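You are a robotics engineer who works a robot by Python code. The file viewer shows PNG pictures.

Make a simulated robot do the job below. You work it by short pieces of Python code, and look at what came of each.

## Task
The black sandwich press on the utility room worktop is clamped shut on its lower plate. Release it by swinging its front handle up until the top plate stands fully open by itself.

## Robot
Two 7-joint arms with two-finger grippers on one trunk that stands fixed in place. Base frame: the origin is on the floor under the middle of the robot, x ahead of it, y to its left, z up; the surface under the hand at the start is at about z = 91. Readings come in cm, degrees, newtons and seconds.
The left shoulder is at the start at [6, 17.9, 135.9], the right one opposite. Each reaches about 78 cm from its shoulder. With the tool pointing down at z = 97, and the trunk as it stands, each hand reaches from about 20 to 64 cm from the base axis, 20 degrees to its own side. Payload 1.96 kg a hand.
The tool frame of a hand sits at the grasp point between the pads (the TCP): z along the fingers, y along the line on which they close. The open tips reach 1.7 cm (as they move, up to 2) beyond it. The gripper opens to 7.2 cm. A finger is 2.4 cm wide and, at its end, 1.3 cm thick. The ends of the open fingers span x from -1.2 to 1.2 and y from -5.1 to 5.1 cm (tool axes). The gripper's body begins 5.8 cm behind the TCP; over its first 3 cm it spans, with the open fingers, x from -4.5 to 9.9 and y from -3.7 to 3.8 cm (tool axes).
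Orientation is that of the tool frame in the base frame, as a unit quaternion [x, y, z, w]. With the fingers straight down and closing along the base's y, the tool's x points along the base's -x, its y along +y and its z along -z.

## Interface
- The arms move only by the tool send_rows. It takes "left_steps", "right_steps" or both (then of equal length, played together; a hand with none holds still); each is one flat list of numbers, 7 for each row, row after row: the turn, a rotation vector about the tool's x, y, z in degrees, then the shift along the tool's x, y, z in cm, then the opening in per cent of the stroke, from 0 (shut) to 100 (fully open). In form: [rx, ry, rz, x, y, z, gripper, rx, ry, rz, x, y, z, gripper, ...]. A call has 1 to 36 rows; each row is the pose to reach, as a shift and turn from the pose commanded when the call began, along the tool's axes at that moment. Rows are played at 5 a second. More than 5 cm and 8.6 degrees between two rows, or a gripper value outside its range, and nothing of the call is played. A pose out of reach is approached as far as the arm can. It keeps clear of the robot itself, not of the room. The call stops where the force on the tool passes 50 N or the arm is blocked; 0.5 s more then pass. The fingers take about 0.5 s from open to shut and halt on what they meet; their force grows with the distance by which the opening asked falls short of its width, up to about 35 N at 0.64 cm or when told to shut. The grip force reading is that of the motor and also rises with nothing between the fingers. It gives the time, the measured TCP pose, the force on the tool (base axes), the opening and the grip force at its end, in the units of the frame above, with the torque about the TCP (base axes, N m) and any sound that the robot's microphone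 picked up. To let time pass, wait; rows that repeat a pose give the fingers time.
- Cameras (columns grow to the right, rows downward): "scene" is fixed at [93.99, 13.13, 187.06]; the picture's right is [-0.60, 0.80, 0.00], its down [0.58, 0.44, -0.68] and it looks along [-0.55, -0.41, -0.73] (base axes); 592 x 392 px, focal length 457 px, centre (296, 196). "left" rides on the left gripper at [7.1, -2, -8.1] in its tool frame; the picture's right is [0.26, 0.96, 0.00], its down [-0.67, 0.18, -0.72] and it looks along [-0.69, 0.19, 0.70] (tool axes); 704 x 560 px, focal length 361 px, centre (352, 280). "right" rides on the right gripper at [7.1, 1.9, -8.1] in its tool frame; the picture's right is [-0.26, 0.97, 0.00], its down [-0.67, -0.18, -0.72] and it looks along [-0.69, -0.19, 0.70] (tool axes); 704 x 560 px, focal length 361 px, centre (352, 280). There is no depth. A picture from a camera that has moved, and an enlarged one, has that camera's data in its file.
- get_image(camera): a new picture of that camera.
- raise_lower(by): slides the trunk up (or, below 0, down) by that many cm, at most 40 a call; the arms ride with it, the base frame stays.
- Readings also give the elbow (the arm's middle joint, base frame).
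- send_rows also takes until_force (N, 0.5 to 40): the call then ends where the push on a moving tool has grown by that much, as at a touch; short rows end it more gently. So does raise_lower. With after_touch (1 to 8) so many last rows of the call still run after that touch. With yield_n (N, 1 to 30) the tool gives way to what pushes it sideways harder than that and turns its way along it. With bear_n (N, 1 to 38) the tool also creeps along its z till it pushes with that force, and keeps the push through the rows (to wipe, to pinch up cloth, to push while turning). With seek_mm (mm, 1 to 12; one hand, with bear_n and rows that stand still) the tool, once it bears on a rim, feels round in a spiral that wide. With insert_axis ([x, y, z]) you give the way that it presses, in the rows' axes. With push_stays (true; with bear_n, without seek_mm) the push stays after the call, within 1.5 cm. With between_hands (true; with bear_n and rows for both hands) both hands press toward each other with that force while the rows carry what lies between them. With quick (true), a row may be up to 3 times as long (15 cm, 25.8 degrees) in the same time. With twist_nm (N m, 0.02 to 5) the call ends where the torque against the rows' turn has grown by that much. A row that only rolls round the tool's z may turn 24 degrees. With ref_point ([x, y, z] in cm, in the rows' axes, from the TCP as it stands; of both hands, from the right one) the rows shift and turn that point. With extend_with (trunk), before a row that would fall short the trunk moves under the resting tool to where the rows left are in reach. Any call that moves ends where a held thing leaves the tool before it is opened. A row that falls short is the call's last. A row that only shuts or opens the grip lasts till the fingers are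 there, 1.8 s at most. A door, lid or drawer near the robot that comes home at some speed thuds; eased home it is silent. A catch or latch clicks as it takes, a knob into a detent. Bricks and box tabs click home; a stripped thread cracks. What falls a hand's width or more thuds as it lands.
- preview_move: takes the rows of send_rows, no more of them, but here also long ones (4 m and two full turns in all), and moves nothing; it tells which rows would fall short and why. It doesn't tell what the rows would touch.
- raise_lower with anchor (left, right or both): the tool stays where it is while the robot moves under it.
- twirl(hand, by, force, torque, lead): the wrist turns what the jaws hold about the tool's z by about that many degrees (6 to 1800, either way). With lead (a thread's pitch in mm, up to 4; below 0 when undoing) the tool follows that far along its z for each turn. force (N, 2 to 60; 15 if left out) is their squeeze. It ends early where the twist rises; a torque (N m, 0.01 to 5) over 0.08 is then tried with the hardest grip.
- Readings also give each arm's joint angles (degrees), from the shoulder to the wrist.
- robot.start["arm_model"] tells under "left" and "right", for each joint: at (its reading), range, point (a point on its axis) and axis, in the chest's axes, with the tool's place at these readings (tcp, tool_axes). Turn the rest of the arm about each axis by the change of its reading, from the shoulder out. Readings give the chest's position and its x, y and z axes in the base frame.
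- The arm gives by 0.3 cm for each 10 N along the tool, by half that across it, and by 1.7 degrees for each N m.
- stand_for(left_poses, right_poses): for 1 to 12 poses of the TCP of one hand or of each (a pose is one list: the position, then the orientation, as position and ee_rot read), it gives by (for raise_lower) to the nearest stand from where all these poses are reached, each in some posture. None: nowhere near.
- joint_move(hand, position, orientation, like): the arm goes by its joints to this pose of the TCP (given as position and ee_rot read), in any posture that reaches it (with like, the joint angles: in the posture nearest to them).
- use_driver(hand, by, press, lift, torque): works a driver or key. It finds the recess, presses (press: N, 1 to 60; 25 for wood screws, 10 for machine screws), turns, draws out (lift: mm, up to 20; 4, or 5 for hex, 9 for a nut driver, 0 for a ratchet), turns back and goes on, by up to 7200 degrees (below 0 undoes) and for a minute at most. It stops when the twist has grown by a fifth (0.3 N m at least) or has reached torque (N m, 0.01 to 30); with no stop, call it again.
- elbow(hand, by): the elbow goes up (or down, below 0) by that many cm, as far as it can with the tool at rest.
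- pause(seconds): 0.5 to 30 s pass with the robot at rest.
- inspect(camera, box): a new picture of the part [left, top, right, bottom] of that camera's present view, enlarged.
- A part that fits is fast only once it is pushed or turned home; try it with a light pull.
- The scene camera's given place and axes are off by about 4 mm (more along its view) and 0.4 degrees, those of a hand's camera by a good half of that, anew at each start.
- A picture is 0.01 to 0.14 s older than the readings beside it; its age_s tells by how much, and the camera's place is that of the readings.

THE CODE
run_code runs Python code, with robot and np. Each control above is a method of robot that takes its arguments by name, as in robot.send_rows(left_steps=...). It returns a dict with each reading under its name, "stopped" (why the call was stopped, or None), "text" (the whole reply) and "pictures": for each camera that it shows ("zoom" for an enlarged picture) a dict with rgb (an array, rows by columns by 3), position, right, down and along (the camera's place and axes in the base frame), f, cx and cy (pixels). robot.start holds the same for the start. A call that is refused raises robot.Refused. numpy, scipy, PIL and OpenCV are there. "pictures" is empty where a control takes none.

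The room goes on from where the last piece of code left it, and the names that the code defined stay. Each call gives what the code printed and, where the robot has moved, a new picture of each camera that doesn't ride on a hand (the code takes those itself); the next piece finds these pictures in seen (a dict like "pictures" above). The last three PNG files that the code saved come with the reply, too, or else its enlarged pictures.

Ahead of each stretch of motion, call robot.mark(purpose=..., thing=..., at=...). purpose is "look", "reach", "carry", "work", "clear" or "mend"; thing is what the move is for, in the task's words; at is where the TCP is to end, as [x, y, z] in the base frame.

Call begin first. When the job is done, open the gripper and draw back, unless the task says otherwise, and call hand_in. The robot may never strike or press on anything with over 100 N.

Request:
begin()

```text
The code runs in /workdir/runs/start0.
time: 0.0
left_position: [46.44, 1.04, 146.11]
left_ee_rot: [0.0, 1.0, -0.001, -0.001]
left_contact_force: [0.4, -0.3, -0.2]
left_moment: [0.03, -0.01, -0.02]
left_opening: 7.21
left_grip_force: 0.0
left_joint angles: [18.3, 31.6, 65.8, 68.0, 151.2, -96.9, -139.9]
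left_elbow: [21.49, 19.52, 158.36]
right_position: [44.13, -34.02, 150.79]
right_ee_rot: [-0.001, 1.0, 0.0, 0.0]
right_contact_force: [-0.6, 0.2, -0.1]
right_moment: [-0.03, 0.03, 0.01]
right_opening: 7.21
right_grip_force: 0.1
right_joint angles: [-22.6, 47.8, -101.2, 63.8, -126.5, -115.1, 126.0]
right_elbow: [25.32, -13.73, 154.89]
trunk travel left (down, up): [-90.4, 8.6]
chest position: [0.24, 0.03, 135.86]
chest axes: [[1.0, 0.0, -0.0021], [0.0, 1.0, 0.0005], [0.0021, -0.0005, 1.0]]
at 0 s; pictures: scene
```

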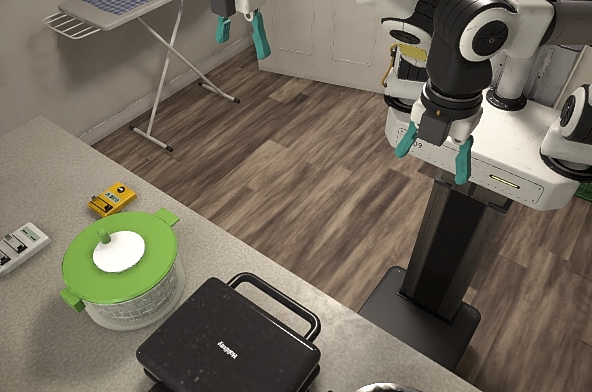

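```python
from PIL import Image
print(robot.start.keys())
for k,v in robot.start.items():
    if k not in('pictures','text'): print(k,v)
P={}
for c in ['left','right','scene']:
    r=robot.get_image(camera=c); p=r['pictures'][c]; P[c]=p
    print(c,{k:v for k,v in p.items() if k!='rgb'})
    if c!='scene': Image.fromarray(p['rgb']).save(c+'0.png')
r=robot.inspect(camera='scene',box=[110,232,350,392]); Image.fromarray(r['pictures']['zoom']['rgb']).save('z.png'); Z0=r['pictures']['zoom'];print({k:v for k,v in Z0.items() if k!='rgb'})
```

```text
dict_keys(['stopped', 'text', 'time', 'left_position', 'left_ee_rot', 'left_contact_force', 'left_moment', 'left_opening', 'left_grip_force', 'left_joint angles', 'left_elbow', 'right_position', 'right_ee_rot', 'right_contact_force', 'right_moment', 'right_opening', 'right_grip_force', 'right_joint angles', 'right_elbow', 'trunk travel left (down, up)', 'chest position', 'chest axes', 'pictures', 'arm_model'])
stopped None
time 0.0
left_position [46.44, 1.04, 146.11]
left_ee_rot [0.0, 1.0, -0.001, -0.001]
left_contact_force [0.4, -0.3, -0.2]
left_moment [0.03, -0.01, -0.02]
left_opening 7.21
left_grip_force 0.0
left_joint angles [18.3, 31.6, 65.8, 68.0, 151.2, -96.9, -139.9]
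left_elbow [21.49, 19.52, 158.36]
right_position [44.13, -34.02, 150.79]
right_ee_rot [-0.001, 1.0, 0.0, 0.0]
right_contact_force [-0.6, 0.2, -0.1]
right_moment [-0.03, 0.03, 0.01]
right_opening 7.21
right_grip_force 0.1
right_joint angles [-22.6, 47.8, -101.2, 63.8, -126.5, -115.1, 126.0]
right_elbow [25.32, -13.73, 154.89]
trunk travel left (down, up) [-90.4, 8.6]
chest position [0.24, 0.03, 135.86]
chest axes [[1.0, 0.0, -0.0021], [0.0, 1.0, 0.0005], [0.0021, -0.0005, 1.0]]
arm_model {'left': {'at': [18.34, 31.61, 65.82, 67.98, 151.17, -96.87, -139.89], 'range': [[-129.0, 129.0], [-18.0, 155.0], [-147.0, 147.0], [2.0, 147.0], [-164.0, 164.0], [-115.0, 55.0], [-172.0, 172.0]], 'point': [[5.73, 17.92, -9.96], [5.71, 17.92, 0.04], [9.73, 19.26, 6.95], [21.23, 19.77, 22.32], [29.62, 14.88, 26.55], [45.79, 1.27, 29.16], [45.81, 1.27, 22.16]], 'axis': [[-0.0021, 0.0005, 1.0], [-0.3146, 0.9492, -0.0011], [-0.4957, -0.1653, -0.8526], [0.6097, 0.6329, -0.4772], [-0.7593, 0.6392, -0.1223], [-0.6438, -0.7652, -0.0017], [-0.0032, 0.0005, 1.0]], 'slides': [False, False, False, False, False, False, False], 'tcp': [45.85, 1.26, 10.36], 'tool_axes': [[-1.0, -0.0005, -0.0032], [-0.0005, 1.0, -0.0005], [0.0032, -0.0005, -1.0]]}, 'right': {'at': [-22.57, 47.81, -101.17, 63.79, -126.46, -115.12, 126.04], 'range': [[-129.0, 129.0], [-18.0, 155.0], [-147.0, 147.0], [2.0, 147.0], [-164.0, 164.0], [-115.0, 55.0], [-172.0, 172.0]], 'point': [[5.73, -17.79, -9.94], [5.71, -17.79, 0.06], [11.24, -15.48, 5.51], [25.03, -13.41, 18.72], [32.07, -18.4, 24.87], [43.38, -33.98, 33.96], [43.41, -33.98, 26.96]], 'axis': [[0.0021, -0.0005, -1.0], [-0.3837, 0.9234, -0.0013], [0.6827, 0.2847, 0.6729], [0.6844, 0.0736, -0.7254], [0.5312, -0.7318, 0.4269], [-0.8084, -0.5886, -0.0031], [0.0041, -0.0003, -1.0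]], 'slides': [False, False, False, False, False, False, False], 'tcp': [43.46, -33.98, 15.16], 'tool_axes': [[-1.0, -0.0003, -0.0041], [-0.0003, 1.0, -0.0003], [0.0041, -0.0003, -1.0]]}}
left {'position': array([ 39.41,  -0.83, 153.98]), 'right': array([-0.2637,  0.9646,  0.0014]), 'down': array([0.6747, 0.1834, 0.715 ]), 'along': array([ 0.6895,  0.1894, -0.6991]), 'f': 360.7, 'cx': 352.0, 'cy': 280.0, 'age_s': 0.086}
right {'position': array([ 36.96, -32.25, 158.92]), 'right': array([ 2.612e-01,  9.652e-01, -2.000e-04]), 'down': array([ 0.6738, -0.1823,  0.7161]), 'along': array([ 0.6912, -0.1873, -0.698 ]), 'f': 360.7, 'cx': 352.0, 'cy': 280.0, 'age_s': 0.1}
scene {'position': array([ 93.99,  13.13, 187.06]), 'right': array([-0.5997,  0.8002,  0.    ]), 'down': array([ 0.5846,  0.4381, -0.6828]), 'along': array([-0.5464, -0.4095, -0.7306]), 'f': 457.2, 'cx': 296.0, 'cy': 196.0, 'age_s': 0.076}
{'position': array([ 93.99,  13.13, 187.06]), 'right': array([-0.5997,  0.8002,  0.    ]), 'down': array([ 0.5846,  0.4381, -0.6828]), 'along': array([-0.5464, -0.4095, -0.7306]), 'f': 1120.1, 'cx': 457.7, 'cy': -88.2, 'age_s': 0.076}
at 0 s; pictures: left0.png, right0.png, z.png
```

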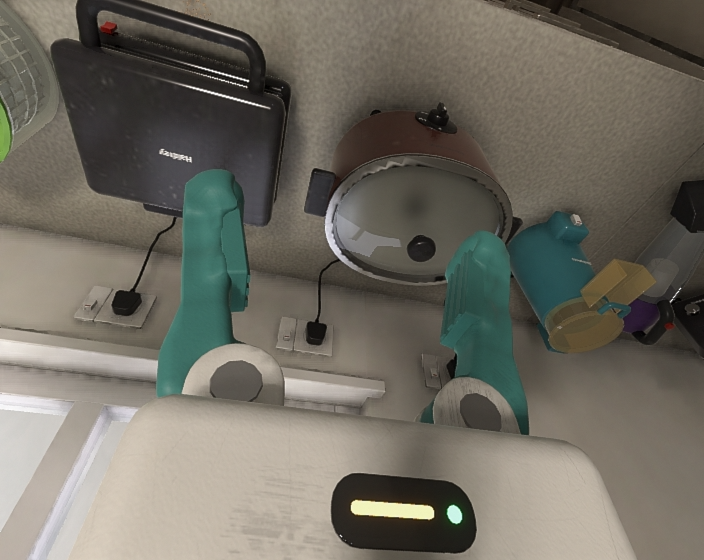

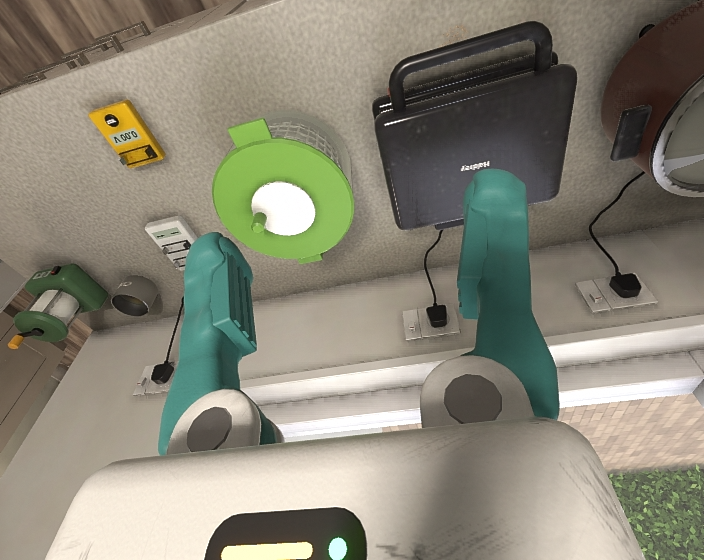

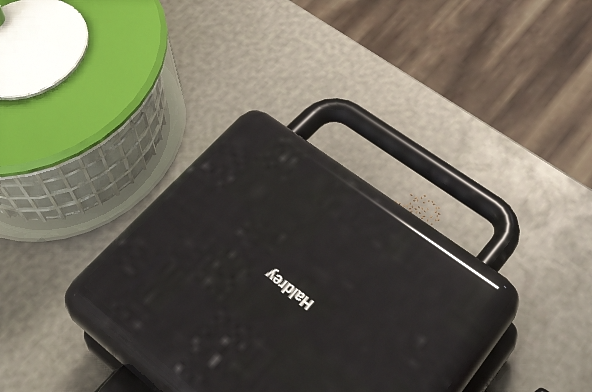

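```python
def zoom(c,box,name):
    r=robot.inspect(camera=c,box=box); p=r['pictures']['zoom']; Image.fromarray(p['rgb']).save(name); return p
ZL=zoom('left',[20,0,334,250],'zl.png')
ZR=zoom('right',[330,0,644,250],'zr.png')
ZL2=zoom('left',[60,0,186,100],'zl2.png')
```

```text
at 0 s; pictures: zl.png, zr.png, zl2.png
```

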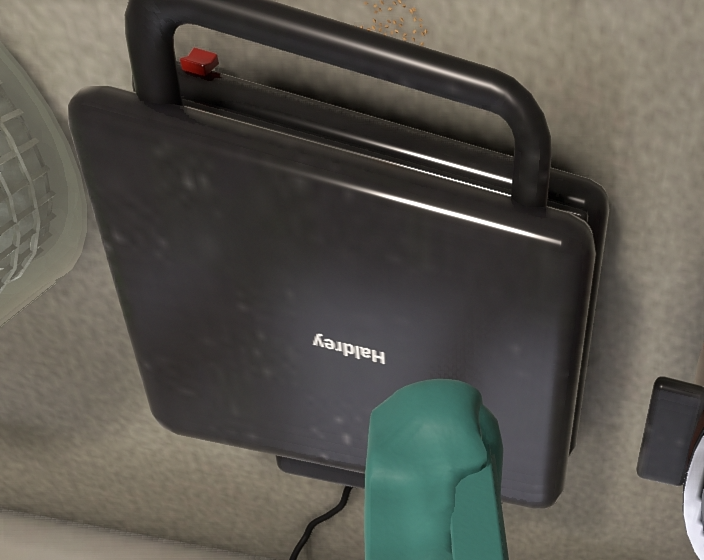

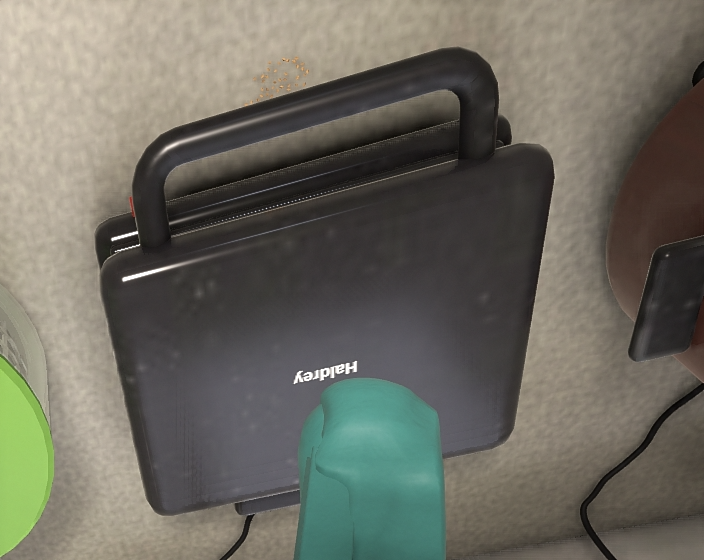

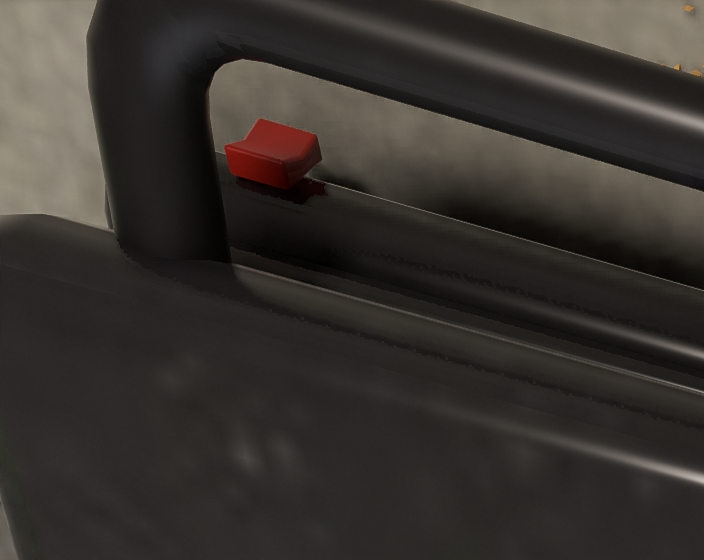

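```python
def ray(p,u,v):
    d=p['along']+p['right']*(u-p['cx'])/p['f']+p['down']*(v-p['cy'])/p['f']; return np.array(p['position']),d/np.linalg.norm(d)
def tri(*obs):
    A=np.zeros((3,3));b=np.zeros(3);R=[ray(*o) for o in obs]
    for o,d in R:
        M=np.eye(3)-np.outer(d,d);A+=M;b+=M@o
    x=np.linalg.solve(A,b); return x.round(2),[round(float(np.linalg.norm(np.cross(x-o,d))),2) for o,d in R]
def onz(p,u,v,z):
    o,d=ray(p,u,v); return (o+d*(z-o[2])/d[2]).round(2)
def proj(p,X):
    d=np.array(X,float)-p['position']; z=d@p['along']; return np.stack([p['cx']+p['f']*(d@p['right'])/z,p['cy']+p['f']*(d@p['down'])/z],-1)
print('logo',tri((ZL,349,349),(ZR,326,372),(Z0,290,289)))
print('leg -y',tri((ZL,160,102),(ZR,155,250),(Z0,297,132)))
print('leg +y',tri((ZL,529,208),(ZR,477,158),(Z0,490,268)))
print('cor -y',tri((ZL,155,3),(ZR,158,152),(Z0,328,108)))
print('cor +y',tri((ZL,520,95),(ZR,472,68),(Z0,508,220)))
print('crumb',tri((ZL,397,22),(ZR,282,80),(Z0,422,210)))
print('rear -y',tri((ZL,160,428),(ZR,152,511),(Z0,68,300)))
print('hinge -y',tri((ZL,279,470),(ZR,237,514),(Z0,103,385)))
ZL3=zoom('left',[110,160,236,260],'zl3.png')
ZR3=zoom('right',[380,170,506,270],'zr3.png')
Z1=zoom('scene',[120,322,226,392],'z1.png')
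```

```text
logo (array([ 71.3 , -19.99, 102.8 ]), [0.46, 0.16, 0.35])
leg -y (array([ 59.83, -30.45, 100.48]), [0.73, 0.59, 0.44])
leg +y (array([ 59.79,  -9.36, 100.54]), [0.43, 0.42, 0.27])
cor -y (array([ 55.08, -29.99,  99.1 ]), [0.43, 0.6, 0.85])
cor +y (array([ 54.62, -10.43,  99.72]), [0.57, 0.29, 0.52])
crumb (array([ 54.78, -19.93,  90.73]), [0.54, 0.05, 0.53])
rear -y (array([ 82.25, -34.6 , 101.08]), [0.46, 0.45, 0.28])
hinge -y (array([ 84.94, -27.27, 100.32]), [0.7, 0.49, 0.36])
at 0 s; pictures: zl3.png, zr3.png, z1.png
```

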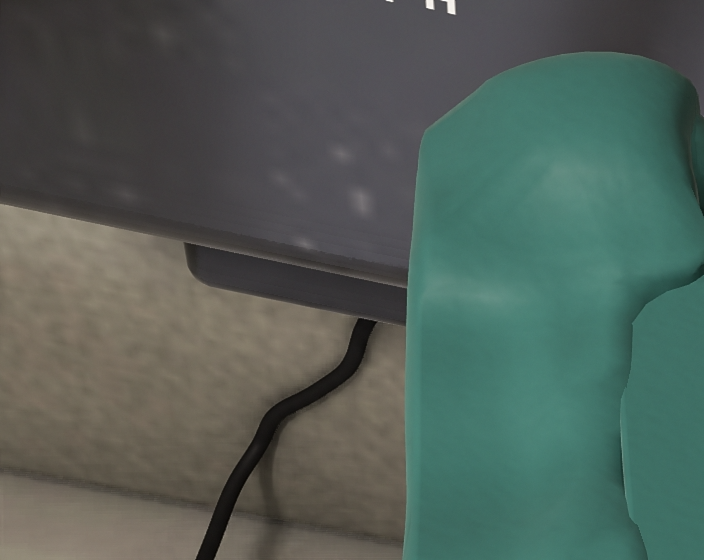

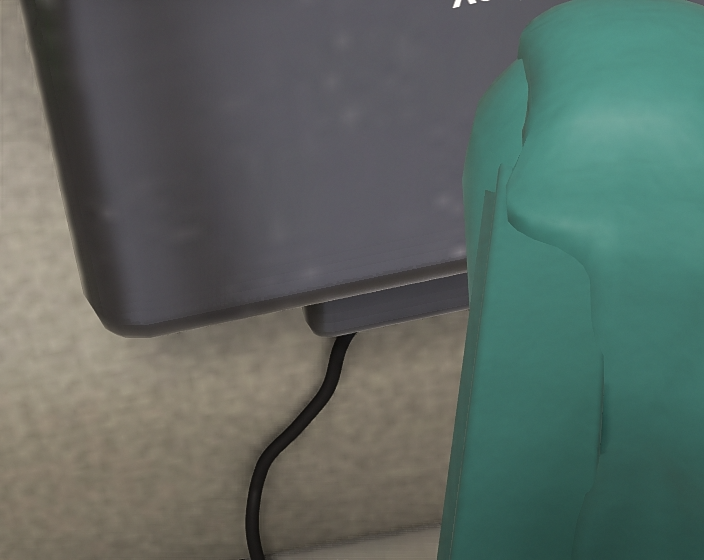

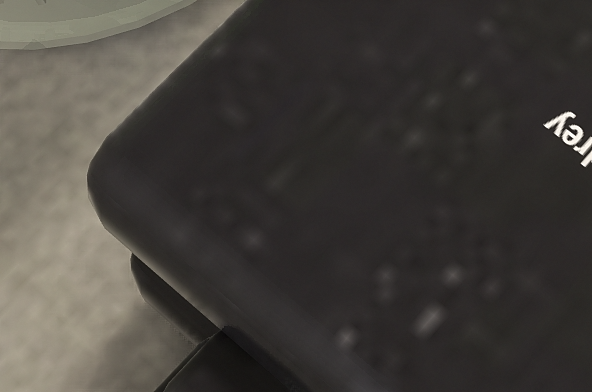

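```python
from scipy.spatial.transform import Rotation as Rot, Slerp
from scipy.optimize import least_squares
AM=robot.start['arm_model']['right']
def fk(q,chest=np.array([0.24,0.03,135.86]),pts=False):
    R=np.eye(3);t=np.zeros(3);out=[]
    for i in range(7):
        a=np.array(AM['axis'][i]);a=a/np.linalg.norm(a);p=np.array(AM['point'][i])
        out.append(R@p+t+chest)
        Ri=Rot.from_rotvec(a*np.radians(q[i]-AM['at'][i])).as_matrix()
        t=t+R@(p-Ri@p);R=R@Ri
    T=R@np.array(AM['tcp'])+t+chest; O=R@np.array(AM['tool_axes']).T
    return (T,O,out) if pts else (T,O)
rng=np.array(AM['range'])
def ik(P,O,q0,chest,w=0.002):
    def f(q):
        T,R=fk(q,chest); return np.r_[T-P,20*Rot.from_matrix(R@O.T).as_rotvec(),w*(q-q0)]
    s=least_squares(f,np.clip(q0,rng[:,0]+.1,rng[:,1]-.1),bounds=(rng[:,0],rng[:,1])); return s.x,np.linalg.norm(s.fun[:6])
def ori(pitch,s):
    z=np.array([np.cos(np.radians(pitch)),0,-np.sin(np.radians(pitch))]);x=np.array([0,s,0.]);return np.c_[x,np.cross(z,x),z]
print('edge',onz(P['scene'],300,279,91),onz(P['scene'],150,183,91),onz(P['right'],120,52,91))
print(fk([0,90,0,2,0,0,0],pts=True))
for e in [2,5,10,15,20]:
    T,O,pt=fk([0,90,0,e,0,0,0],pts=True); print(e,np.linalg.norm(pt[5]-pt[1]))
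def rows_to(cur_p,cur_R,poses):
    out=[]
    for p,R,g in poses:
        out+=list(np.degrees(Rot.from_matrix(cur_R.T@R).as_rotvec()))+list(cur_R.T@(np.array(p)-cur_p))+[g]
    return [float(v) for v in out]
p0=np.array(robot.start['right_position']);R0=Rot.from_quat(robot.start['right_ee_rot']).as_matrix()
H=np.array([83.5,-20,98.5]);B=np.array([54.2,-20,99.5])
def arc(a,H=H,B=B): return H+Rot.from_euler('y',a,degrees=True).apply(B-H)
for s in (1,-1):
  for pit in (0,20,35):
    ch=np.array([0.24,0.03,127.86]);q=np.array(AM['at']);print('s',s,'pitch',pit)
    sl=Slerp([0,1],Rot.from_matrix([R0,ori(pit,s)]));pre=B-7*ori(pit,s)[:,2]
    for t in np.linspace(0,1,16):
        q,e=ik((p0-[0,0,8])*(1-t)+pre*t,sl(t).as_matrix(),q,ch)
    print(' pre',q.round(0),round(e,2),fk(q,ch,True)[2][3].round(0))
    for a in np.arange(0,90,5):
        q,e=ik(arc(a),ori(pit*(1-a/85),s),q,ch)
        if a in(0,30,60,75,85): print(' ',a,q.round(0),round(e,2),fk(q,ch,True)[2][3].round(0))
```

```text
edge [ 43.91 -23.17  91.  ] [ 43.81 -78.38  91.  ] [ 42.7  -73.15  91.  ]
(array([ 83.14350177, -17.76654533, 134.32485532]), array([[-3.28279428e-02,  1.11700839e-04,  9.99469463e-01],
       [-5.94867998e-04,  9.99999904e-01, -1.32571101e-04],
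       [-9.99469295e-01, -6.00083317e-04, -3.28279595e-02]]), [array([  5.97, -17.76, 125.92]), array([  5.94800436, -17.76000087, 135.91999581]), array([ 14.04857429, -17.75668127, 135.93598888]), array([ 32.94944286, -17.75275029, 132.51396436]), array([ 43.07449753, -17.76249509, 135.63924401]), array([ 64.35338162, -17.76530703, 134.93946983]), array([ 71.34970291, -17.76852147, 134.71060737])])
2 58.4136075983324
5 58.54826364270243
10 58.68396738273543
15 58.708558497750644
20 58.62198942804753
s 1 pitch 0
 pre [ -19.   81.  -17.  118.   16. -103.  111.] 0.0 [ 32. -10. 129.]
  0 [-18.  80. -19. 105.  14. -90. 109.] 0.0 [ 32. -11. 129.]
  30 [-22.  53. -27. 117.   5. -75. 110.] 0.0 [ 28. -10. 142.]
  60 [-20.  48. -30.  93.  -1. -48. 113.] 0.0 [ 27. -12. 144.]
  75 [-14.  58. -28.  68.  -3. -33. 116.] 0.0 [ 30. -13. 140.]
  85 [ -7.  71. -26.  39.  -6. -19. 120.] 0.0 [ 32. -16. 134.]
s 1 pitch 20
 pre [-42.  72. -37. 130.  11. -75. 130.] 0.0 [ 27.  -1. 134.]
  0 [-37.  77. -37. 114.   9. -65. 130.] 0.0 [ 29.  -3. 131.]
  30 [-42.  58. -50. 119.  -1. -58. 132.] 0.0 [ 25.  -3. 141.]
  60 [-35.  56. -53.  93.  -7. -42. 136.] 0.0 [ 27.  -6. 141.]
  75 [-25.  65. -50.  68.  -6. -32. 140.] 0.0 [ 30.  -9. 137.]
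  85 [-14.  76. -49.  39.  -4. -20. 141.] 0.0 [ 33. -14. 132.]
s 1 pitch 35
 pre [-55.  72. -54. 132. -11. -58. 153.] 0.0 [ 23.   2. 134.]
  0 [-48.  80. -51. 115. -10. -52. 154.] 0.0 [ 26.   1. 130.]
  30 [-53.  66. -64. 118. -15. -51. 156.] 0.0 [ 24.   0. 138.]
  60 [-43.  66. -68.  93. -16. -40. 159.] 0.0 [ 27.  -3. 138.]
  75 [-31.  73. -67.  68. -10. -32. 160.] 0.0 [ 30.  -7. 134.]
  85 [-17.  82. -67.  39.  -2. -20. 158.] 0.0 [ 33. -13. 131.]
s -1 pitch 0
 pre [-103.  136.  -40.  118.   71.  -42.  -11.] 0.0 [  4.  -1. 107.]
  0 [-90. 145. -58. 105.  67. -35.  -7.] 0.0 [  9.  -4. 105.]
  30 [-71. 132. -82. 117.  29. -46.  17.] 0.0 [ 16.  -0. 110.]
  60 [ -46.  112. -103.   93.    8.  -44.   20.] 0.0 [ 26.  -2. 118.]
  75 [ -32.  104. -107.   68.    3.  -33.   19.] 0.0 [ 30.  -6. 123.]
  85 [ -18.   97. -109.   39.    3.  -20.   18.] 0.0 [ 33. -13. 126.]
s -1 pitch 20
 pre [-81. 114. -54. 130.  23. -59.   3.] 0.0 [ 12.   5. 115.]
  0 [-71. 118. -62. 114.  20. -53.   1.] 0.0 [ 17.   3. 114.]
  30 [-65. 107. -80. 119.   4. -57.   9.] 0.0 [ 20.   4. 119.]
  60 [-48.  98. -94.  93.  -5. -46.  11.] 0.0 [ 27.  -0. 125.]
  75 [-34.  95. -96.  68.  -3. -34.  11.] 0.0 [ 30.  -6. 126.]
  85 [-19.  94. -98.  39.   1. -20.   8.] 0.0 [ 33. -12. 127.]
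s -1 pitch 35
 pre [-70.  96. -64. 132. -10. -62.   1.] 0.0 [ 18.   6. 124.]
  0 [-61. 101. -64. 115.  -9. -55.   1.] 0.0 [ 21.   4. 121.]
  30 [-61.  91. -79. 118. -15. -57.   4.] 0.0 [ 22.   4. 127.]
  60 [-47.  87. -87.  93. -14. -45.   6.] 0.0 [ 27.  -0. 129.]
  75 [-34.  88. -89.  68.  -8. -34.   5.] 0.0 [ 30.  -5. 129.]
  85 [-19.  91. -91.  39.   1. -20.   1.] 0.0 [ 33. -12. 128.]
at 0 s; pictures: none, as the robot has not moved
```

```python
for s in (1,-1):
  for pit in (0,20,35):
    pre=B-7*ori(pit,s)[:,2]
    poses=[(pre,ori(pit,s),70),(B,ori(pit,s),70)]+[(arc(a),ori(pit*(1-a/85),s),30) for a in (15,30,45,60,70,75,80,85,88)]
    r=robot.preview_move(right_steps=rows_to(p0,R0,poses)); print(s,pit,r['text'],'\n')
```

```text
1 0 right hand would fall short: row 11 (row 11: the arm is stretched; short by 0.4 cm and 0.0 degrees; the last pose is in reach with the trunk moved by -5.0 cm; with extend_with the robot looks for a place from which the rows are in reach) 

1 20 right hand would fall short: row 11 (row 11: the arm is stretched; short by 0.4 cm and 0.0 degrees; the last pose is in reach with the trunk moved by -5.0 cm; with extend_with the robot looks for a place from which the rows are in reach) 

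1 35 right hand would fall short: row 11 (row 11: the arm is stretched; short by 0.4 cm and 0.0 degrees; the last pose is in reach with the trunk moved by -5.0 cm; with extend_with the robot looks for a place from which the rows are in reach) 

-1 0 right hand would fall short: row 1, 2, 3, 4, 5, 11 (row 1: the arm would meet the robot's body; short by 11.2 cm and 25.0 degrees; the last pose is in reach with the trunk moved by -5.0 cm; with extend_with the robot looks for a place from which the rows are in reach) 

-1 20 right hand would fall short: row 1, 11 (row 1: the arm would meet the robot's body; short by 5.7 cm and 12.0 degrees; the last pose is in reach with the trunk moved by -5.0 cm; with extend_with the robot looks for a place from which the rows are in reach) 

-1 35 right hand would fall short: row 11 (row 11: the arm is stretched; short by 0.4 cm and 0.0 degrees; the last pose is in reach with the trunk moved by -5.0 cm; with extend_with the robot looks for a place from which the rows are in reach)
at 0 s; pictures: scene
```

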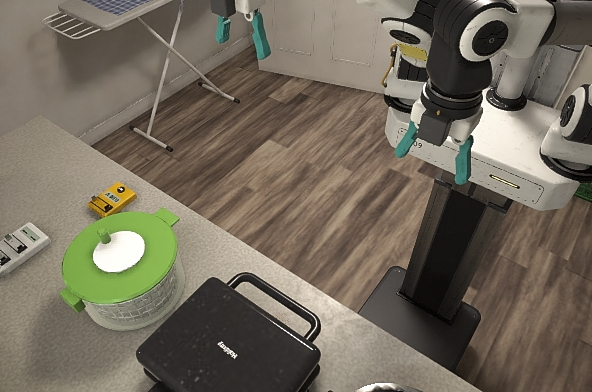

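```python
def show(r):
    print({k:r.get(k) for k in ['stopped','time','right_position','right_ee_rot','right_contact_force','right_moment','right_opening','right_grip_force','right_joint angles','right_elbow','chest position']})
    ex=[l for l in r['text'].split('\n') if not l.startswith(('left_','right_','chest','trunk','time'))]; print(ex)
def cur(r): return np.array(r['right_position']),Rot.from_quat(r['right_ee_rot']).as_matrix()
PIT=10
Rg=ori(PIT,1); pre=B-7*Rg[:,2]
robot.mark(purpose='reach',thing='front handle of the sandwich press',at=[float(v) for v in pre])
r=robot.raise_lower(by=-8); show(r)
p1,R1=cur(r)
sl=Slerp([0,1],Rot.from_matrix([R1,Rg]))
N=22;poses=[]
for i in range(1,N+1):
    t=i/N;u=t*t*(3-2*t)
    poses.append((p1*(1-u)+pre*u,sl(u).as_matrix(),100-25*u))
rows=rows_to(p1,R1,poses)
pv=robot.preview_move(right_steps=rows);print(pv['text'])
if 'fall short' not in pv['text'] or 'no row' in pv['text'].lower():
    r=robot.send_rows(right_steps=rows);show(r)
    A=robot.get_image(camera='right')['pictures']['right'];Image.fromarray(A['rgb']).save('a.png')
    AL=robot.get_image(camera='left')['pictures']['left'];Image.fromarray(AL['rgb']).save('al.png')
```

```text
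{'stopped': None, 'time': 1.6, 'right_position': [44.04, -34.13, 142.81], 'right_ee_rot': [-0.001, 1.0, 0.001, 0.0], 'right_contact_force': [0.0, -0.3, -0.5], 'right_moment': [0.01, -0.02, 0.02], 'right_opening': 7.21, 'right_grip_force': 0.0, 'right_joint angles': [-22.4, 47.8, -101.1, 63.6, -126.4, -115.2, 126.1], 'right_elbow': [25.43, -13.37, 146.63], 'chest position': [0.22, -0.05, 127.95]}
[]
every row is in reach
{'stopped': None, 'time': 7.5, 'right_position': [47.39, -20.04, 100.82], 'right_ee_rot': [0.541, 0.542, 0.452, 0.457], 'right_contact_force': [1.0, 0.0, -0.1], 'right_moment': [0.01, 0.04, -0.02], 'right_opening': 5.27, 'right_grip_force': 0.0, 'right_joint angles': [-23.1, 71.6, -20.3, 125.9, 12.2, -91.2, 112.3], 'right_elbow': [30.98, -8.48, 133.37], 'chest position': [0.23, 0.0, 127.92]}
["right joints allow a turn about the tool's z of: [180.0, -130.0]"]
at 7 s; pictures: scene, a.png, al.png
```

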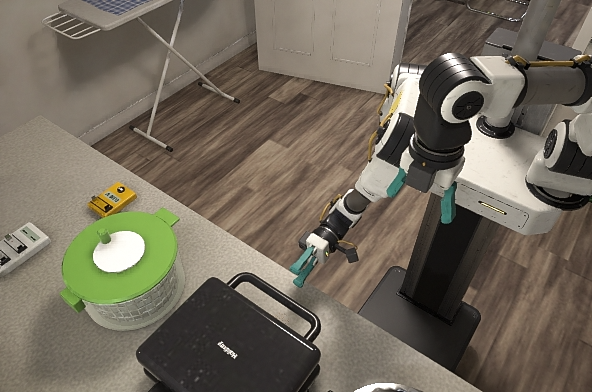

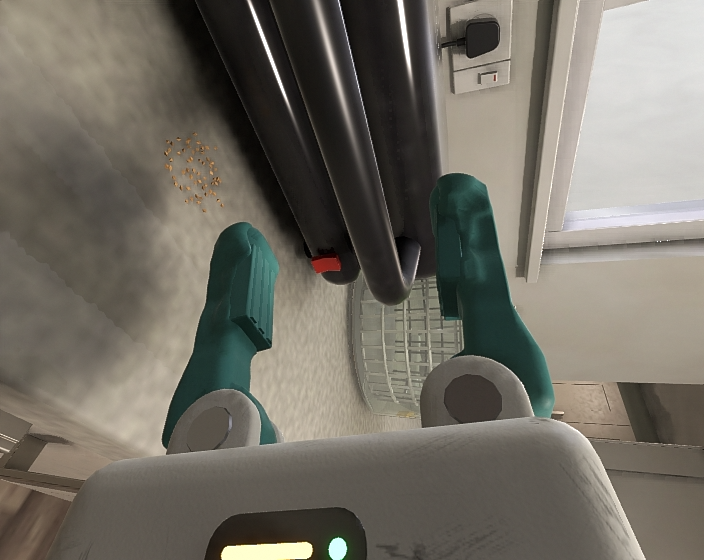

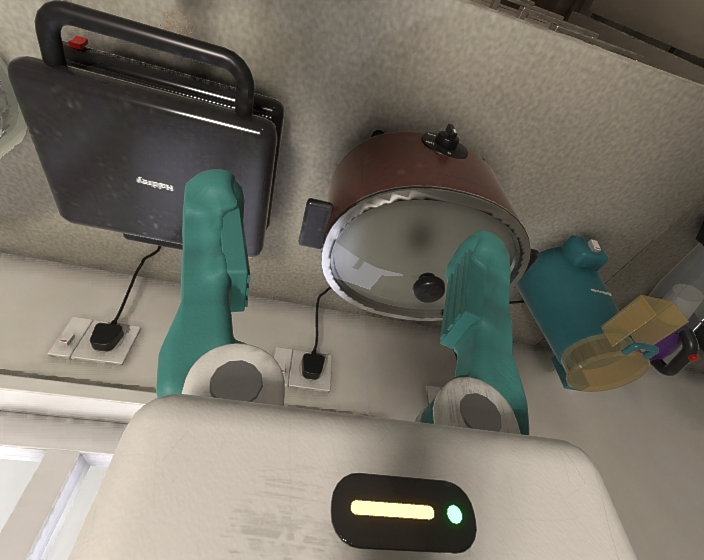

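```python
ZA=zoom('right',[150,0,552,320],'za.png')
im=(255*(ZA['rgb']/255.)**0.55).astype(np.uint8);Image.fromarray(im).save('za.png')
ZS=zoom('scene',[200,232,381,352],'zs.png')
ZL4=zoom('left',[0,0,340,270],'zl4.png')
```

```text
at 7 s; pictures: za.png, zs.png, zl4.png
```

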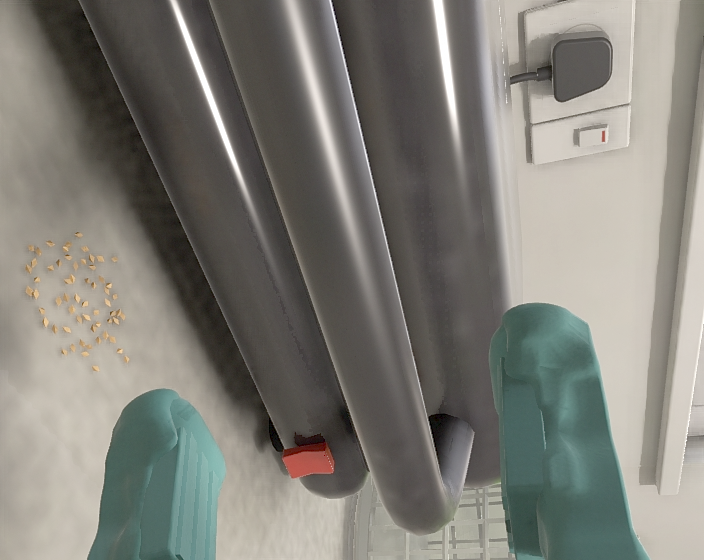

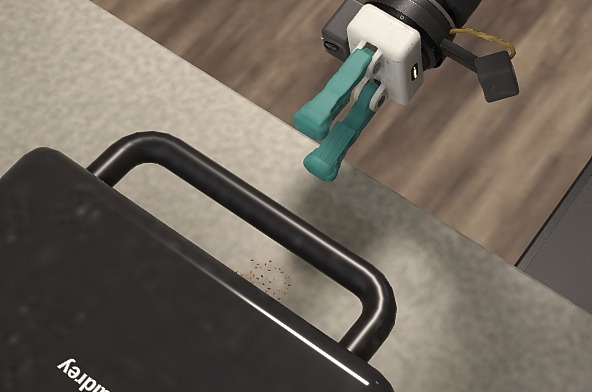

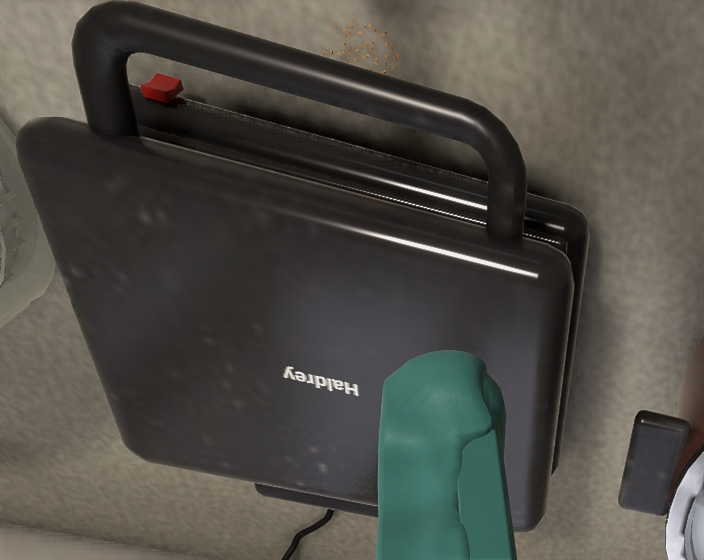

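```python
obs=[(ZA,209,0),(ZA,277,220),(ZA,356,440),(ZA,333,0),(ZA,378,210),(ZA,425,405),
(ZS,200,153),(ZS,350,250),(ZS,180,177),(ZS,340,283),
(ZL4,200,21),(ZL4,440,93),(ZL4,200,67),(ZL4,440,135),
(ZR,220,114),(ZR,400,60),(ZR,220,150),(ZR,400,100)]
def f(x):
    c=np.array([x[0],-20,x[1]]);a=np.array([np.sin(x[2]),np.cos(x[2]),0]);out=[]
    for o_ in obs:
        o,d=ray(*o_);n=np.cross(a,d);n/=np.linalg.norm(n)
        w=1/(0.25+0.004*np.linalg.norm(c-o))
        out.append((abs((c-o)@n)-x[3])*w)
    return out
s=least_squares(f,[54.2,99.5,0,1.1]);print(s.x,np.degrees(s.x[2]),np.round(s.fun,2))
print('switch',tri((ZA,308,460),(ZL4,162,87),(ZL,200,60)))
print('logo',tri((ZL,349,349),(ZR,326,372),(Z0,290,289),(ZL4,321,381)))
print('plug',tri((A,482,36),(P['right'],436,316),(P['left'],126,302),(AL,106,336)))
# heights of the front face at x=59.7
def onx(p,u,v,x):
    o,d=ray(p,u,v); return (o+d*(x-o[0])/d[0]).round(2)
print('lid top',onx(ZA,505,200,61.5),'base bottom',onx(ZA,170,200,60.5),'leg',onx(ZA,452,425,59.7))
for p,u,v in [(ZL4,257,492),(ZL4,370,516),(ZR,237,514),(ZL,279,470)]: print('hinge block',onz(p,u,v,100))
for p,u,v in [(ZL4,200,474),(ZL4,370,504),(ZR,200,509),(ZR,480,449)]: print('lid rear',onz(p,u,v,102))
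for p,u,v in [(ZL4,200,156),(ZL4,440,219),(ZR,220,222),(ZR,420,171)]: print('lid front',onz(p,u,v,99.5))
```

```text
[5.44625268e+01 9.92881971e+01 2.15443266e-03 1.11453132e+00] 0.12343989875745676 [-0.12  0.43  0.31  0.38  0.11  0.19 -0.3  -0.03  0.08 -0.18 -0.12 -0.23
 -0.27 -0.31 -0.26 -0.2  -0.23 -0.02]
switch (array([ 59.05, -30.7 ,  93.58]), [0.41, 0.12, 0.3])
logo (array([ 71.3 , -19.95, 102.67]), [0.38, 0.21, 0.43, 0.2])
plug (array([103.32, -30.1 , 107.66]), [0.46, 0.71, 0.68, 0.38])
lid top [ 61.5  -22.25 103.05] base bottom [ 60.5  -19.63  91.84] leg [ 59.7  -30.45 100.15]
hinge block [ 84.88 -26.91 100.  ]
hinge block [ 85.18 -18.51 100.  ]
hinge block [ 85.48 -27.67 100.  ]
hinge block [ 85.09 -26.65 100.  ]
lid rear [ 82.17 -29.53 102.  ]
lid rear [ 81.92 -17.65 102.  ]
lid rear [ 82.43 -30.9  102.  ]
lid rear [ 82.29  -7.85 102.  ]
lid front [ 60.05 -26.08  99.5 ]
lid front [ 60.05 -13.04  99.5 ]
lid front [ 59.92 -26.2   99.5 ]
lid front [ 60.17 -12.95  99.5 ]
at 7 s; pictures: none, as the robot has not moved
```

```python
B=np.array([54.45,-20,99.3])
cp,cR=pre.copy(),Rg.copy()   # commanded pose
def go(poses,**kw):
    global cp,cR
    r=robot.send_rows(right_steps=rows_to(cp,cR,poses),**kw)
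    if r['stopped'] is None: cp,cR=np.array(poses[-1][0],float),poses[-1][1]
    else: cp,cR=cur(r)
    show(r);return r
robot.mark(purpose='reach',thing='front handle of the sandwich press',at=[float(v) for v in B])
cp=cur(r)[0] if 'right_position' in r else cp
poses=[(cp+(B-cp)*u,Rg,g) for u,g in [(0.12,75),(0.38,72),(0.68,68),(0.9,62),(1,55),(1,26),(1,26)]]
r=go(poses)
G0=robot.get_image(camera='right')['pictures']['right'];Image.fromarray(G0['rgb']).save('g0.png')
```

```text
{'stopped': None, 'time': 9.7, 'right_position': [54.37, -19.96, 99.15], 'right_ee_rot': [0.54, 0.541, 0.454, 0.457], 'right_contact_force': [0.0, 0.9, 0.6], 'right_moment': [-0.02, 0.0, 0.01], 'right_opening': 1.88, 'right_grip_force': 0.1, 'right_joint angles': [-21.1, 74.6, -21.8, 110.6, 10.6, -79.6, 111.4], 'right_elbow': [31.56, -9.26, 131.88], 'chest position': [0.25, 0.0, 127.9]}
["right joints allow a turn about the tool's z of: [180.0, -130.0]"]
at 10 s; pictures: scene, g0.png
```

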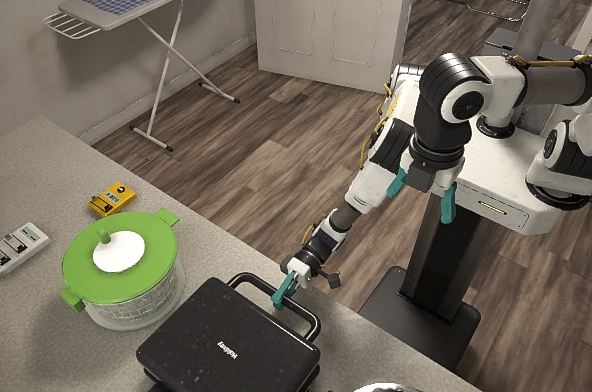

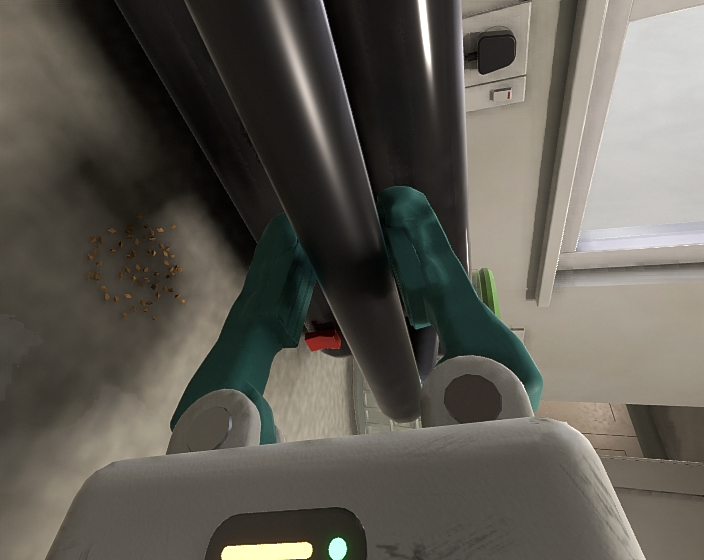

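```python
def fitbar(obs,r=None,x0=(54.4,99.3)):
    def f(x):
        c=np.array([x[0],-20,x[1]]);a=np.array([0,1.,0]);out=[]
        for o_ in obs:
            o,d=ray(*o_);n=np.cross(a,d);n/=np.linalg.norm(n)
            out.append(abs((c-o)@n)-(r if r else x[2]))
        return out
    s=least_squares(f,list(x0)+([] if r else [1.1]));return s.x.round(2),np.round(s.fun,2)
og=[(G0,184,0),(G0,280,205),(G0,345,340),(G0,325,0),(G0,372,195),(G0,408,340)]
print(fitbar(og+obs[:6]));print(fitbar(og,1.1));print(fitbar(og,1.0))
ZG=zoom('right',[220,150,484,360],'zg.png')
Image.fromarray((255*(ZG['rgb']/255.)**0.55).astype(np.uint8)).save('zg.png')
rr=robot.get_image(camera='right');print(rr['text'])
```

```text
(array([54.41, 99.3 ,  1.17]), array([-0.04,  0.  ,  0.01,  0.06, -0.01, -0.09, -0.1 ,  0.08,  0.05,
        0.07, -0.02,  0.  ]))
(array([54.03, 99.47]), array([-0.03,  0.01,  0.02,  0.07, -0.  , -0.07]))
(array([53.37, 99.75]), array([-0.03,  0.01,  0.02,  0.06, -0.  , -0.06]))
taken
at 10 s; pictures: zg.png
```

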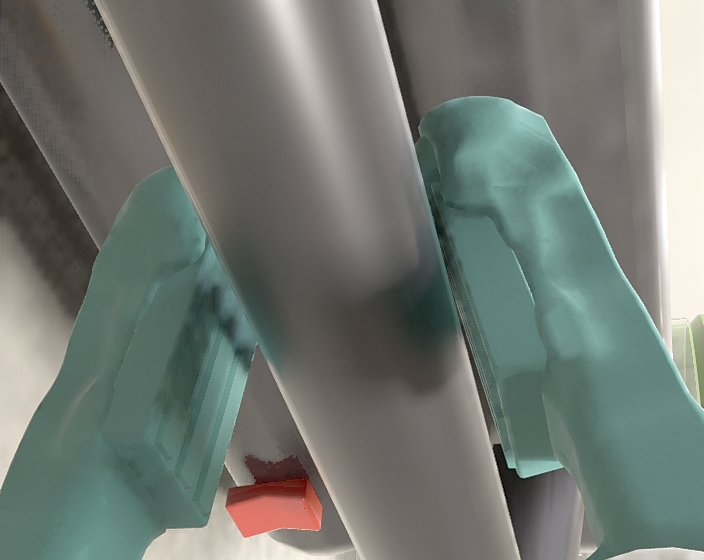

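```python
r=go([(B,Rg,20)])
```

```text
{'stopped': None, 'time': 10.5, 'right_position': [54.43, -19.95, 99.48], 'right_ee_rot': [0.54, 0.541, 0.454, 0.457], 'right_contact_force': [1.3, -0.3, 5.4], 'right_moment': [0.01, 0.04, 0.04], 'right_opening': 1.49, 'right_grip_force': 3.0, 'right_joint angles': [-21.1, 74.4, -21.9, 110.6, 10.5, -79.5, 111.5], 'right_elbow': [31.59, -9.65, 132.37], 'chest position': [0.09, 0.03, 127.87]}
["right joints allow a turn about the tool's z of: [180.0, -130.0]"]
at 11 s; pictures: scene
```

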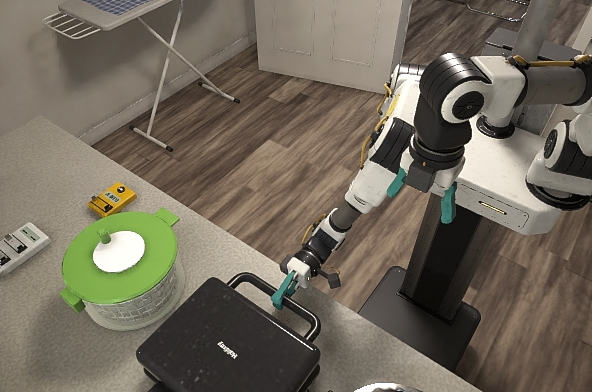

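```python
ZG=zoom('right',[220,150,484,360],'zg.png')
from PIL import ImageDraw
im=Image.fromarray((255*(ZG['rgb']/255.)**0.55).astype(np.uint8));d=ImageDraw.Draw(im)
p,R=cur(r)
for y in (-0.75,0,0.75):
  for z in (-2,-1,0,1,2):
    u,v=proj(ZG,p+R@np.array([1.2,y,z]));d.ellipse([u-2,v-2,u+2,v+2],fill='red' if z==0 else 'yellow')
im.save('zg.png')
G1=robot.get_image(camera='right')['pictures']['right'];Image.fromarray(G1['rgb']).save('g1.png')
ZL5=zoom('left',[90,0,216,100],'zl5.png')
```

```text
at 11 s; pictures: zg.png, g1.png, zl5.png
```

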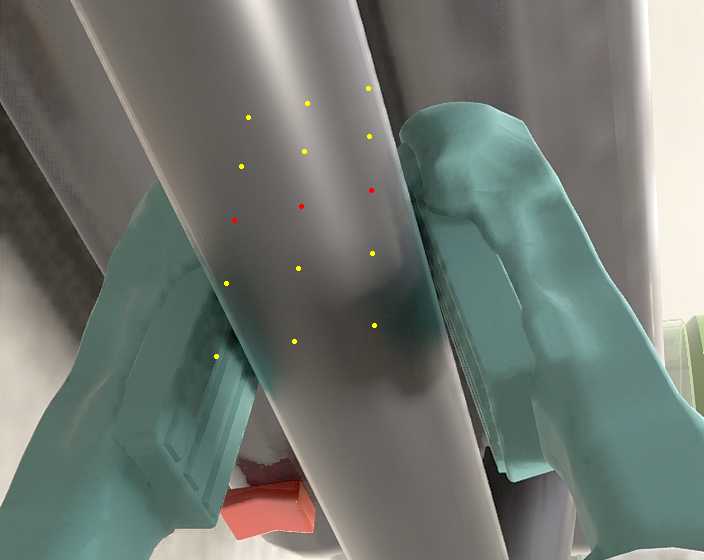

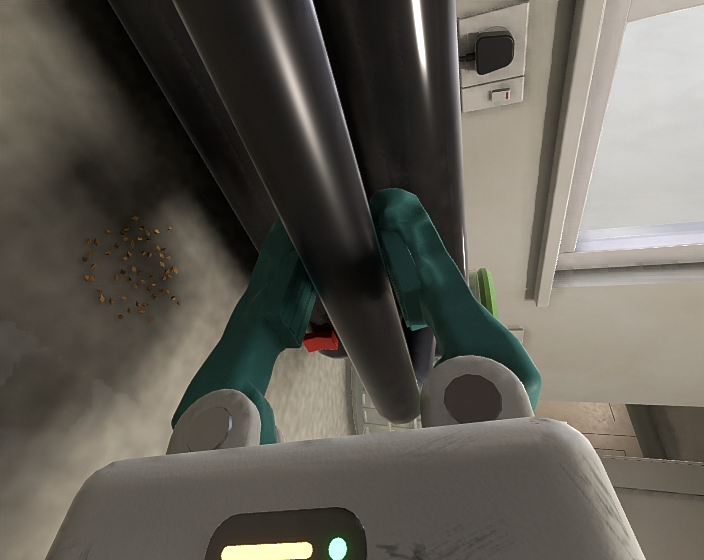

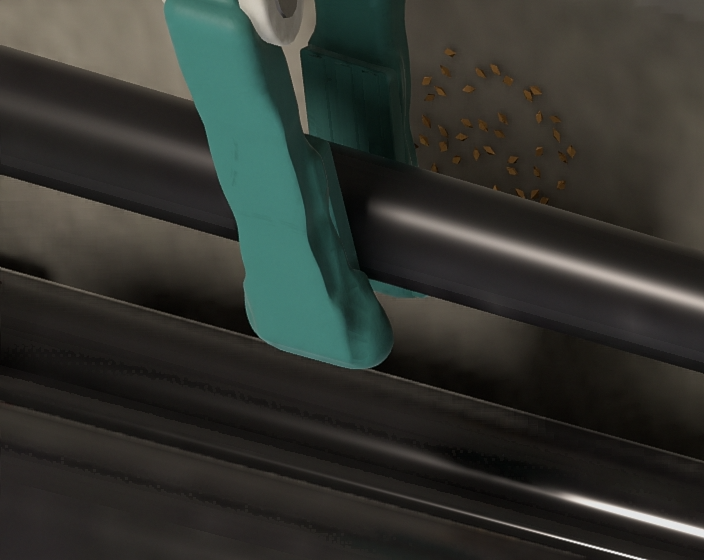

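```python
B=np.array([54.42,-20,99.5]);H=np.array([83.3,-20,98.5])
def arc(a): return H+Rot.from_euler('y',a,degrees=True).apply(B-H)
def pit(a): return PIT*(1-a/88)
GR=15.5
robot.mark(purpose='work',thing='front handle of the sandwich press',at=[float(v) for v in arc(87)])
r=go([(arc(a),ori(pit(a),1),GR) for a in (0,1,2.5,4.5,7,9.5,12)],until_force=28)
LOG=[r]
G2=robot.get_image(camera='right')['pictures']['right'];Image.fromarray(G2['rgb']).save('g2.png')
L2=zoom('left',[0,0,340,270],'l2.png')
```

```text
{'stopped': None, 'time': 13.5, 'right_position': [55.16, -20.0, 105.3], 'right_ee_rot': [0.539, 0.539, 0.458, 0.457], 'right_contact_force': [5.8, -1.0, -6.8], 'right_moment': [0.07, 0.28, -0.01], 'right_opening': 1.49, 'right_grip_force': 17.0, 'right_joint angles': [-23.5, 63.3, -25.3, 118.2, 7.2, -76.2, 112.5], 'right_elbow': [29.87, -8.97, 137.29], 'chest position': [0.67, -0.03, 127.96]}
["right joints allow a turn about the tool's z of: [190.0, -150.0]"]
at 14 s; pictures: scene, g2.png, l2.png
```

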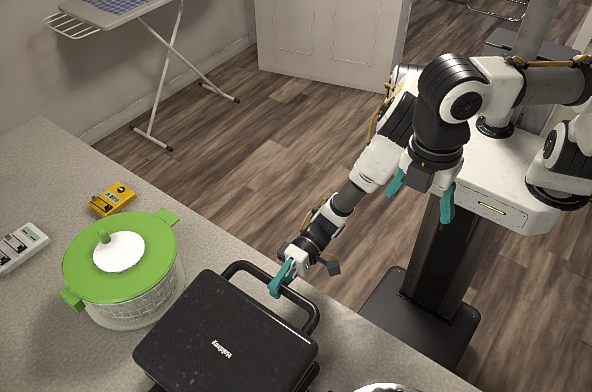

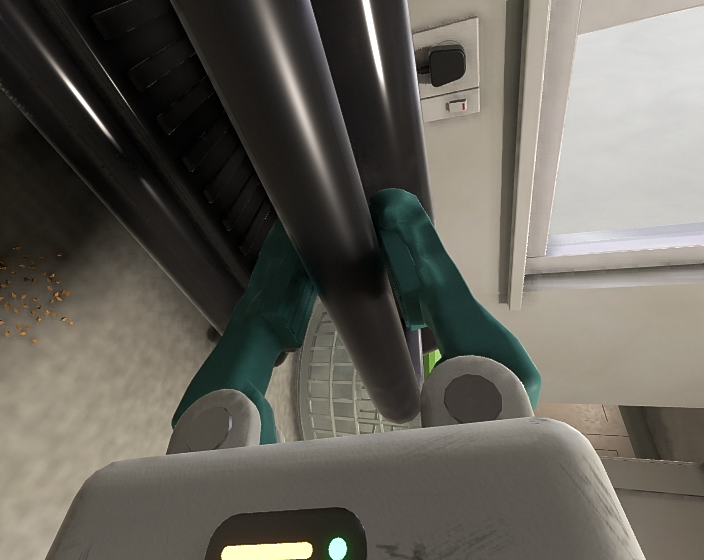

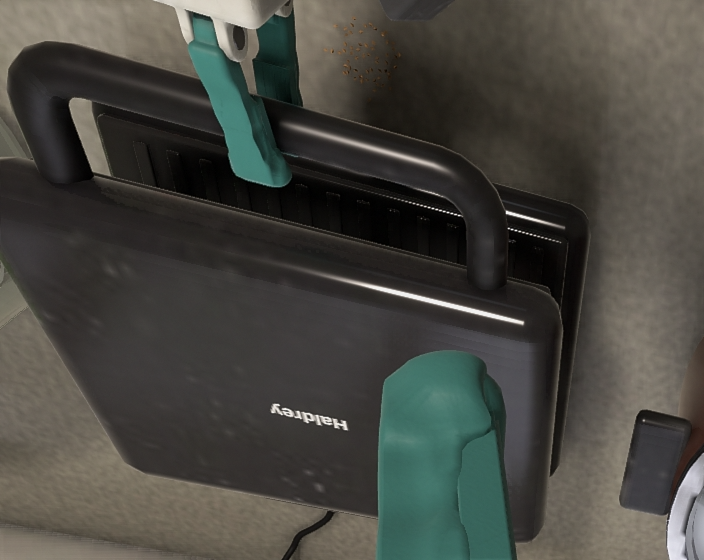

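```python
def centroid(p,u,v,w=50):
    g=p['rgb'].astype(float).min(2);u0,v0=max(0,int(u-w)),max(0,int(v-w));s=g[v0:int(v+w),u0:int(u+w)];m=np.clip(s-140,0,None)
    yy,xx=np.indices(s.shape);return u0+(xx*m).sum()/m.sum()+.5,v0+(yy*m).sum()/m.sum()+.5
S2=zoom('scene',[110,232,350,392],'s2.png')
a0=tri((ZL4,*centroid(ZL4,321,381)),(Z0,*centroid(Z0,290,289,35)));a1=tri((L2,*centroid(L2,309,417)),(S2,*centroid(S2,275,286,35)))
print(a0,a1,ZL4['position'],L2['position'],ZL4['along'],L2['along'])
print('crumb',onz(ZL4,360,21,91),onz(L2,359,19,91))
def hinge(p0,p1,q0,q1):
    c=lambda p:complex(p[0],p[2]);k=(c(q1)-c(p1))/(c(q0)-c(p0));print('scale',abs(k),'ang',np.degrees(np.angle(k)));k/=abs(k)
    return (c(p1)-k*c(p0))/(1-k),(c(q1)-k*c(q0))/(1-k)
print(hinge(a0[0],a1[0],[54.43,0,99.5],[55.16,0,105.3]))
Image.fromarray((255*(G2['rgb']/255.)**0.5).astype(np.uint8)).save('g2.png')
```

```text
(array([ 71.24, -20.  , 102.72]), [0.33, 0.33]) (array([ 72.46, -19.97, 105.32]), [0.29, 0.29]) [ 39.41  -0.8  146.06] [ 39.6  -0.9 146.1] [ 0.689   0.1866 -0.7002] [ 0.6882  0.1877 -0.7008]
crumb [ 53.33 -19.82  91.  ] [ 53.43 -19.97  91.  ]
scale 1.010773201600855 ang -10.777565285746816
((85.63136105247392+97.55336135230067j), (85.53803619398022+98.5306178583439j))
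at 14 s; pictures: s2.png, g2.png
```

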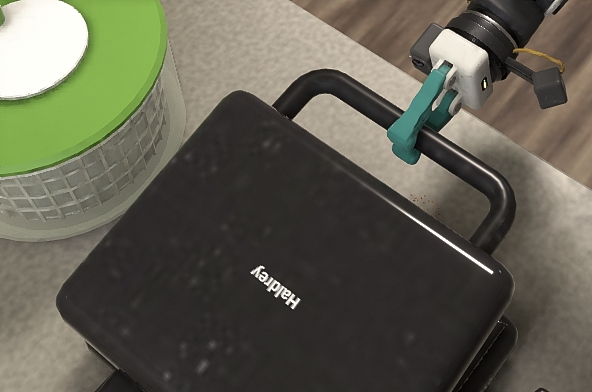

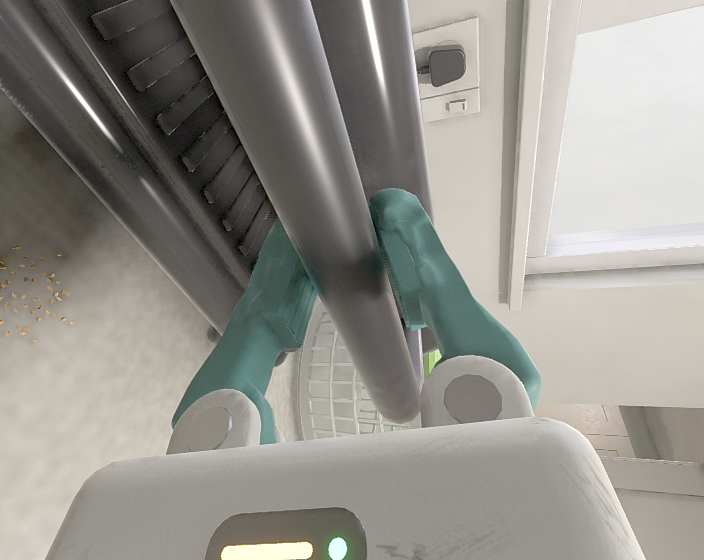

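```python
H=np.array([83.7,-20,98.1])
r=go([(arc(a),ori(pit(a),1),GR) for a in (13.5,16,19,22.5,26,29.5,33,36.5,39.5,42)])
LOG.append(r)
G3=robot.get_image(camera='right')['pictures']['right'];Image.fromarray((255*(G3['rgb']/255.)**0.6).astype(np.uint8)).save('g3.png')
L3=zoom('left',[0,30,340,300],'l3.png')
S3=zoom('scene',[110,232,350,392],'s3.png')
```

```text
{'stopped': None, 'time': 16.4, 'right_position': [63.13, -20.01, 118.65], 'right_ee_rot': [0.523, 0.524, 0.476, 0.476], 'right_contact_force': [5.2, -0.4, -7.5], 'right_moment': [0.12, -0.01, -0.06], 'right_opening': 1.22, 'right_grip_force': 6.9, 'right_joint angles': [-25.6, 45.3, -32.5, 111.9, -0.7, -57.0, 112.7], 'right_elbow': [26.31, -10.43, 144.55], 'chest position': [0.56, -0.06, 127.86]}
["right joints allow a turn about the tool's z of: [210.0, -190.0]"]
at 16 s; pictures: scene, g3.png, l3.png, s3.png
```

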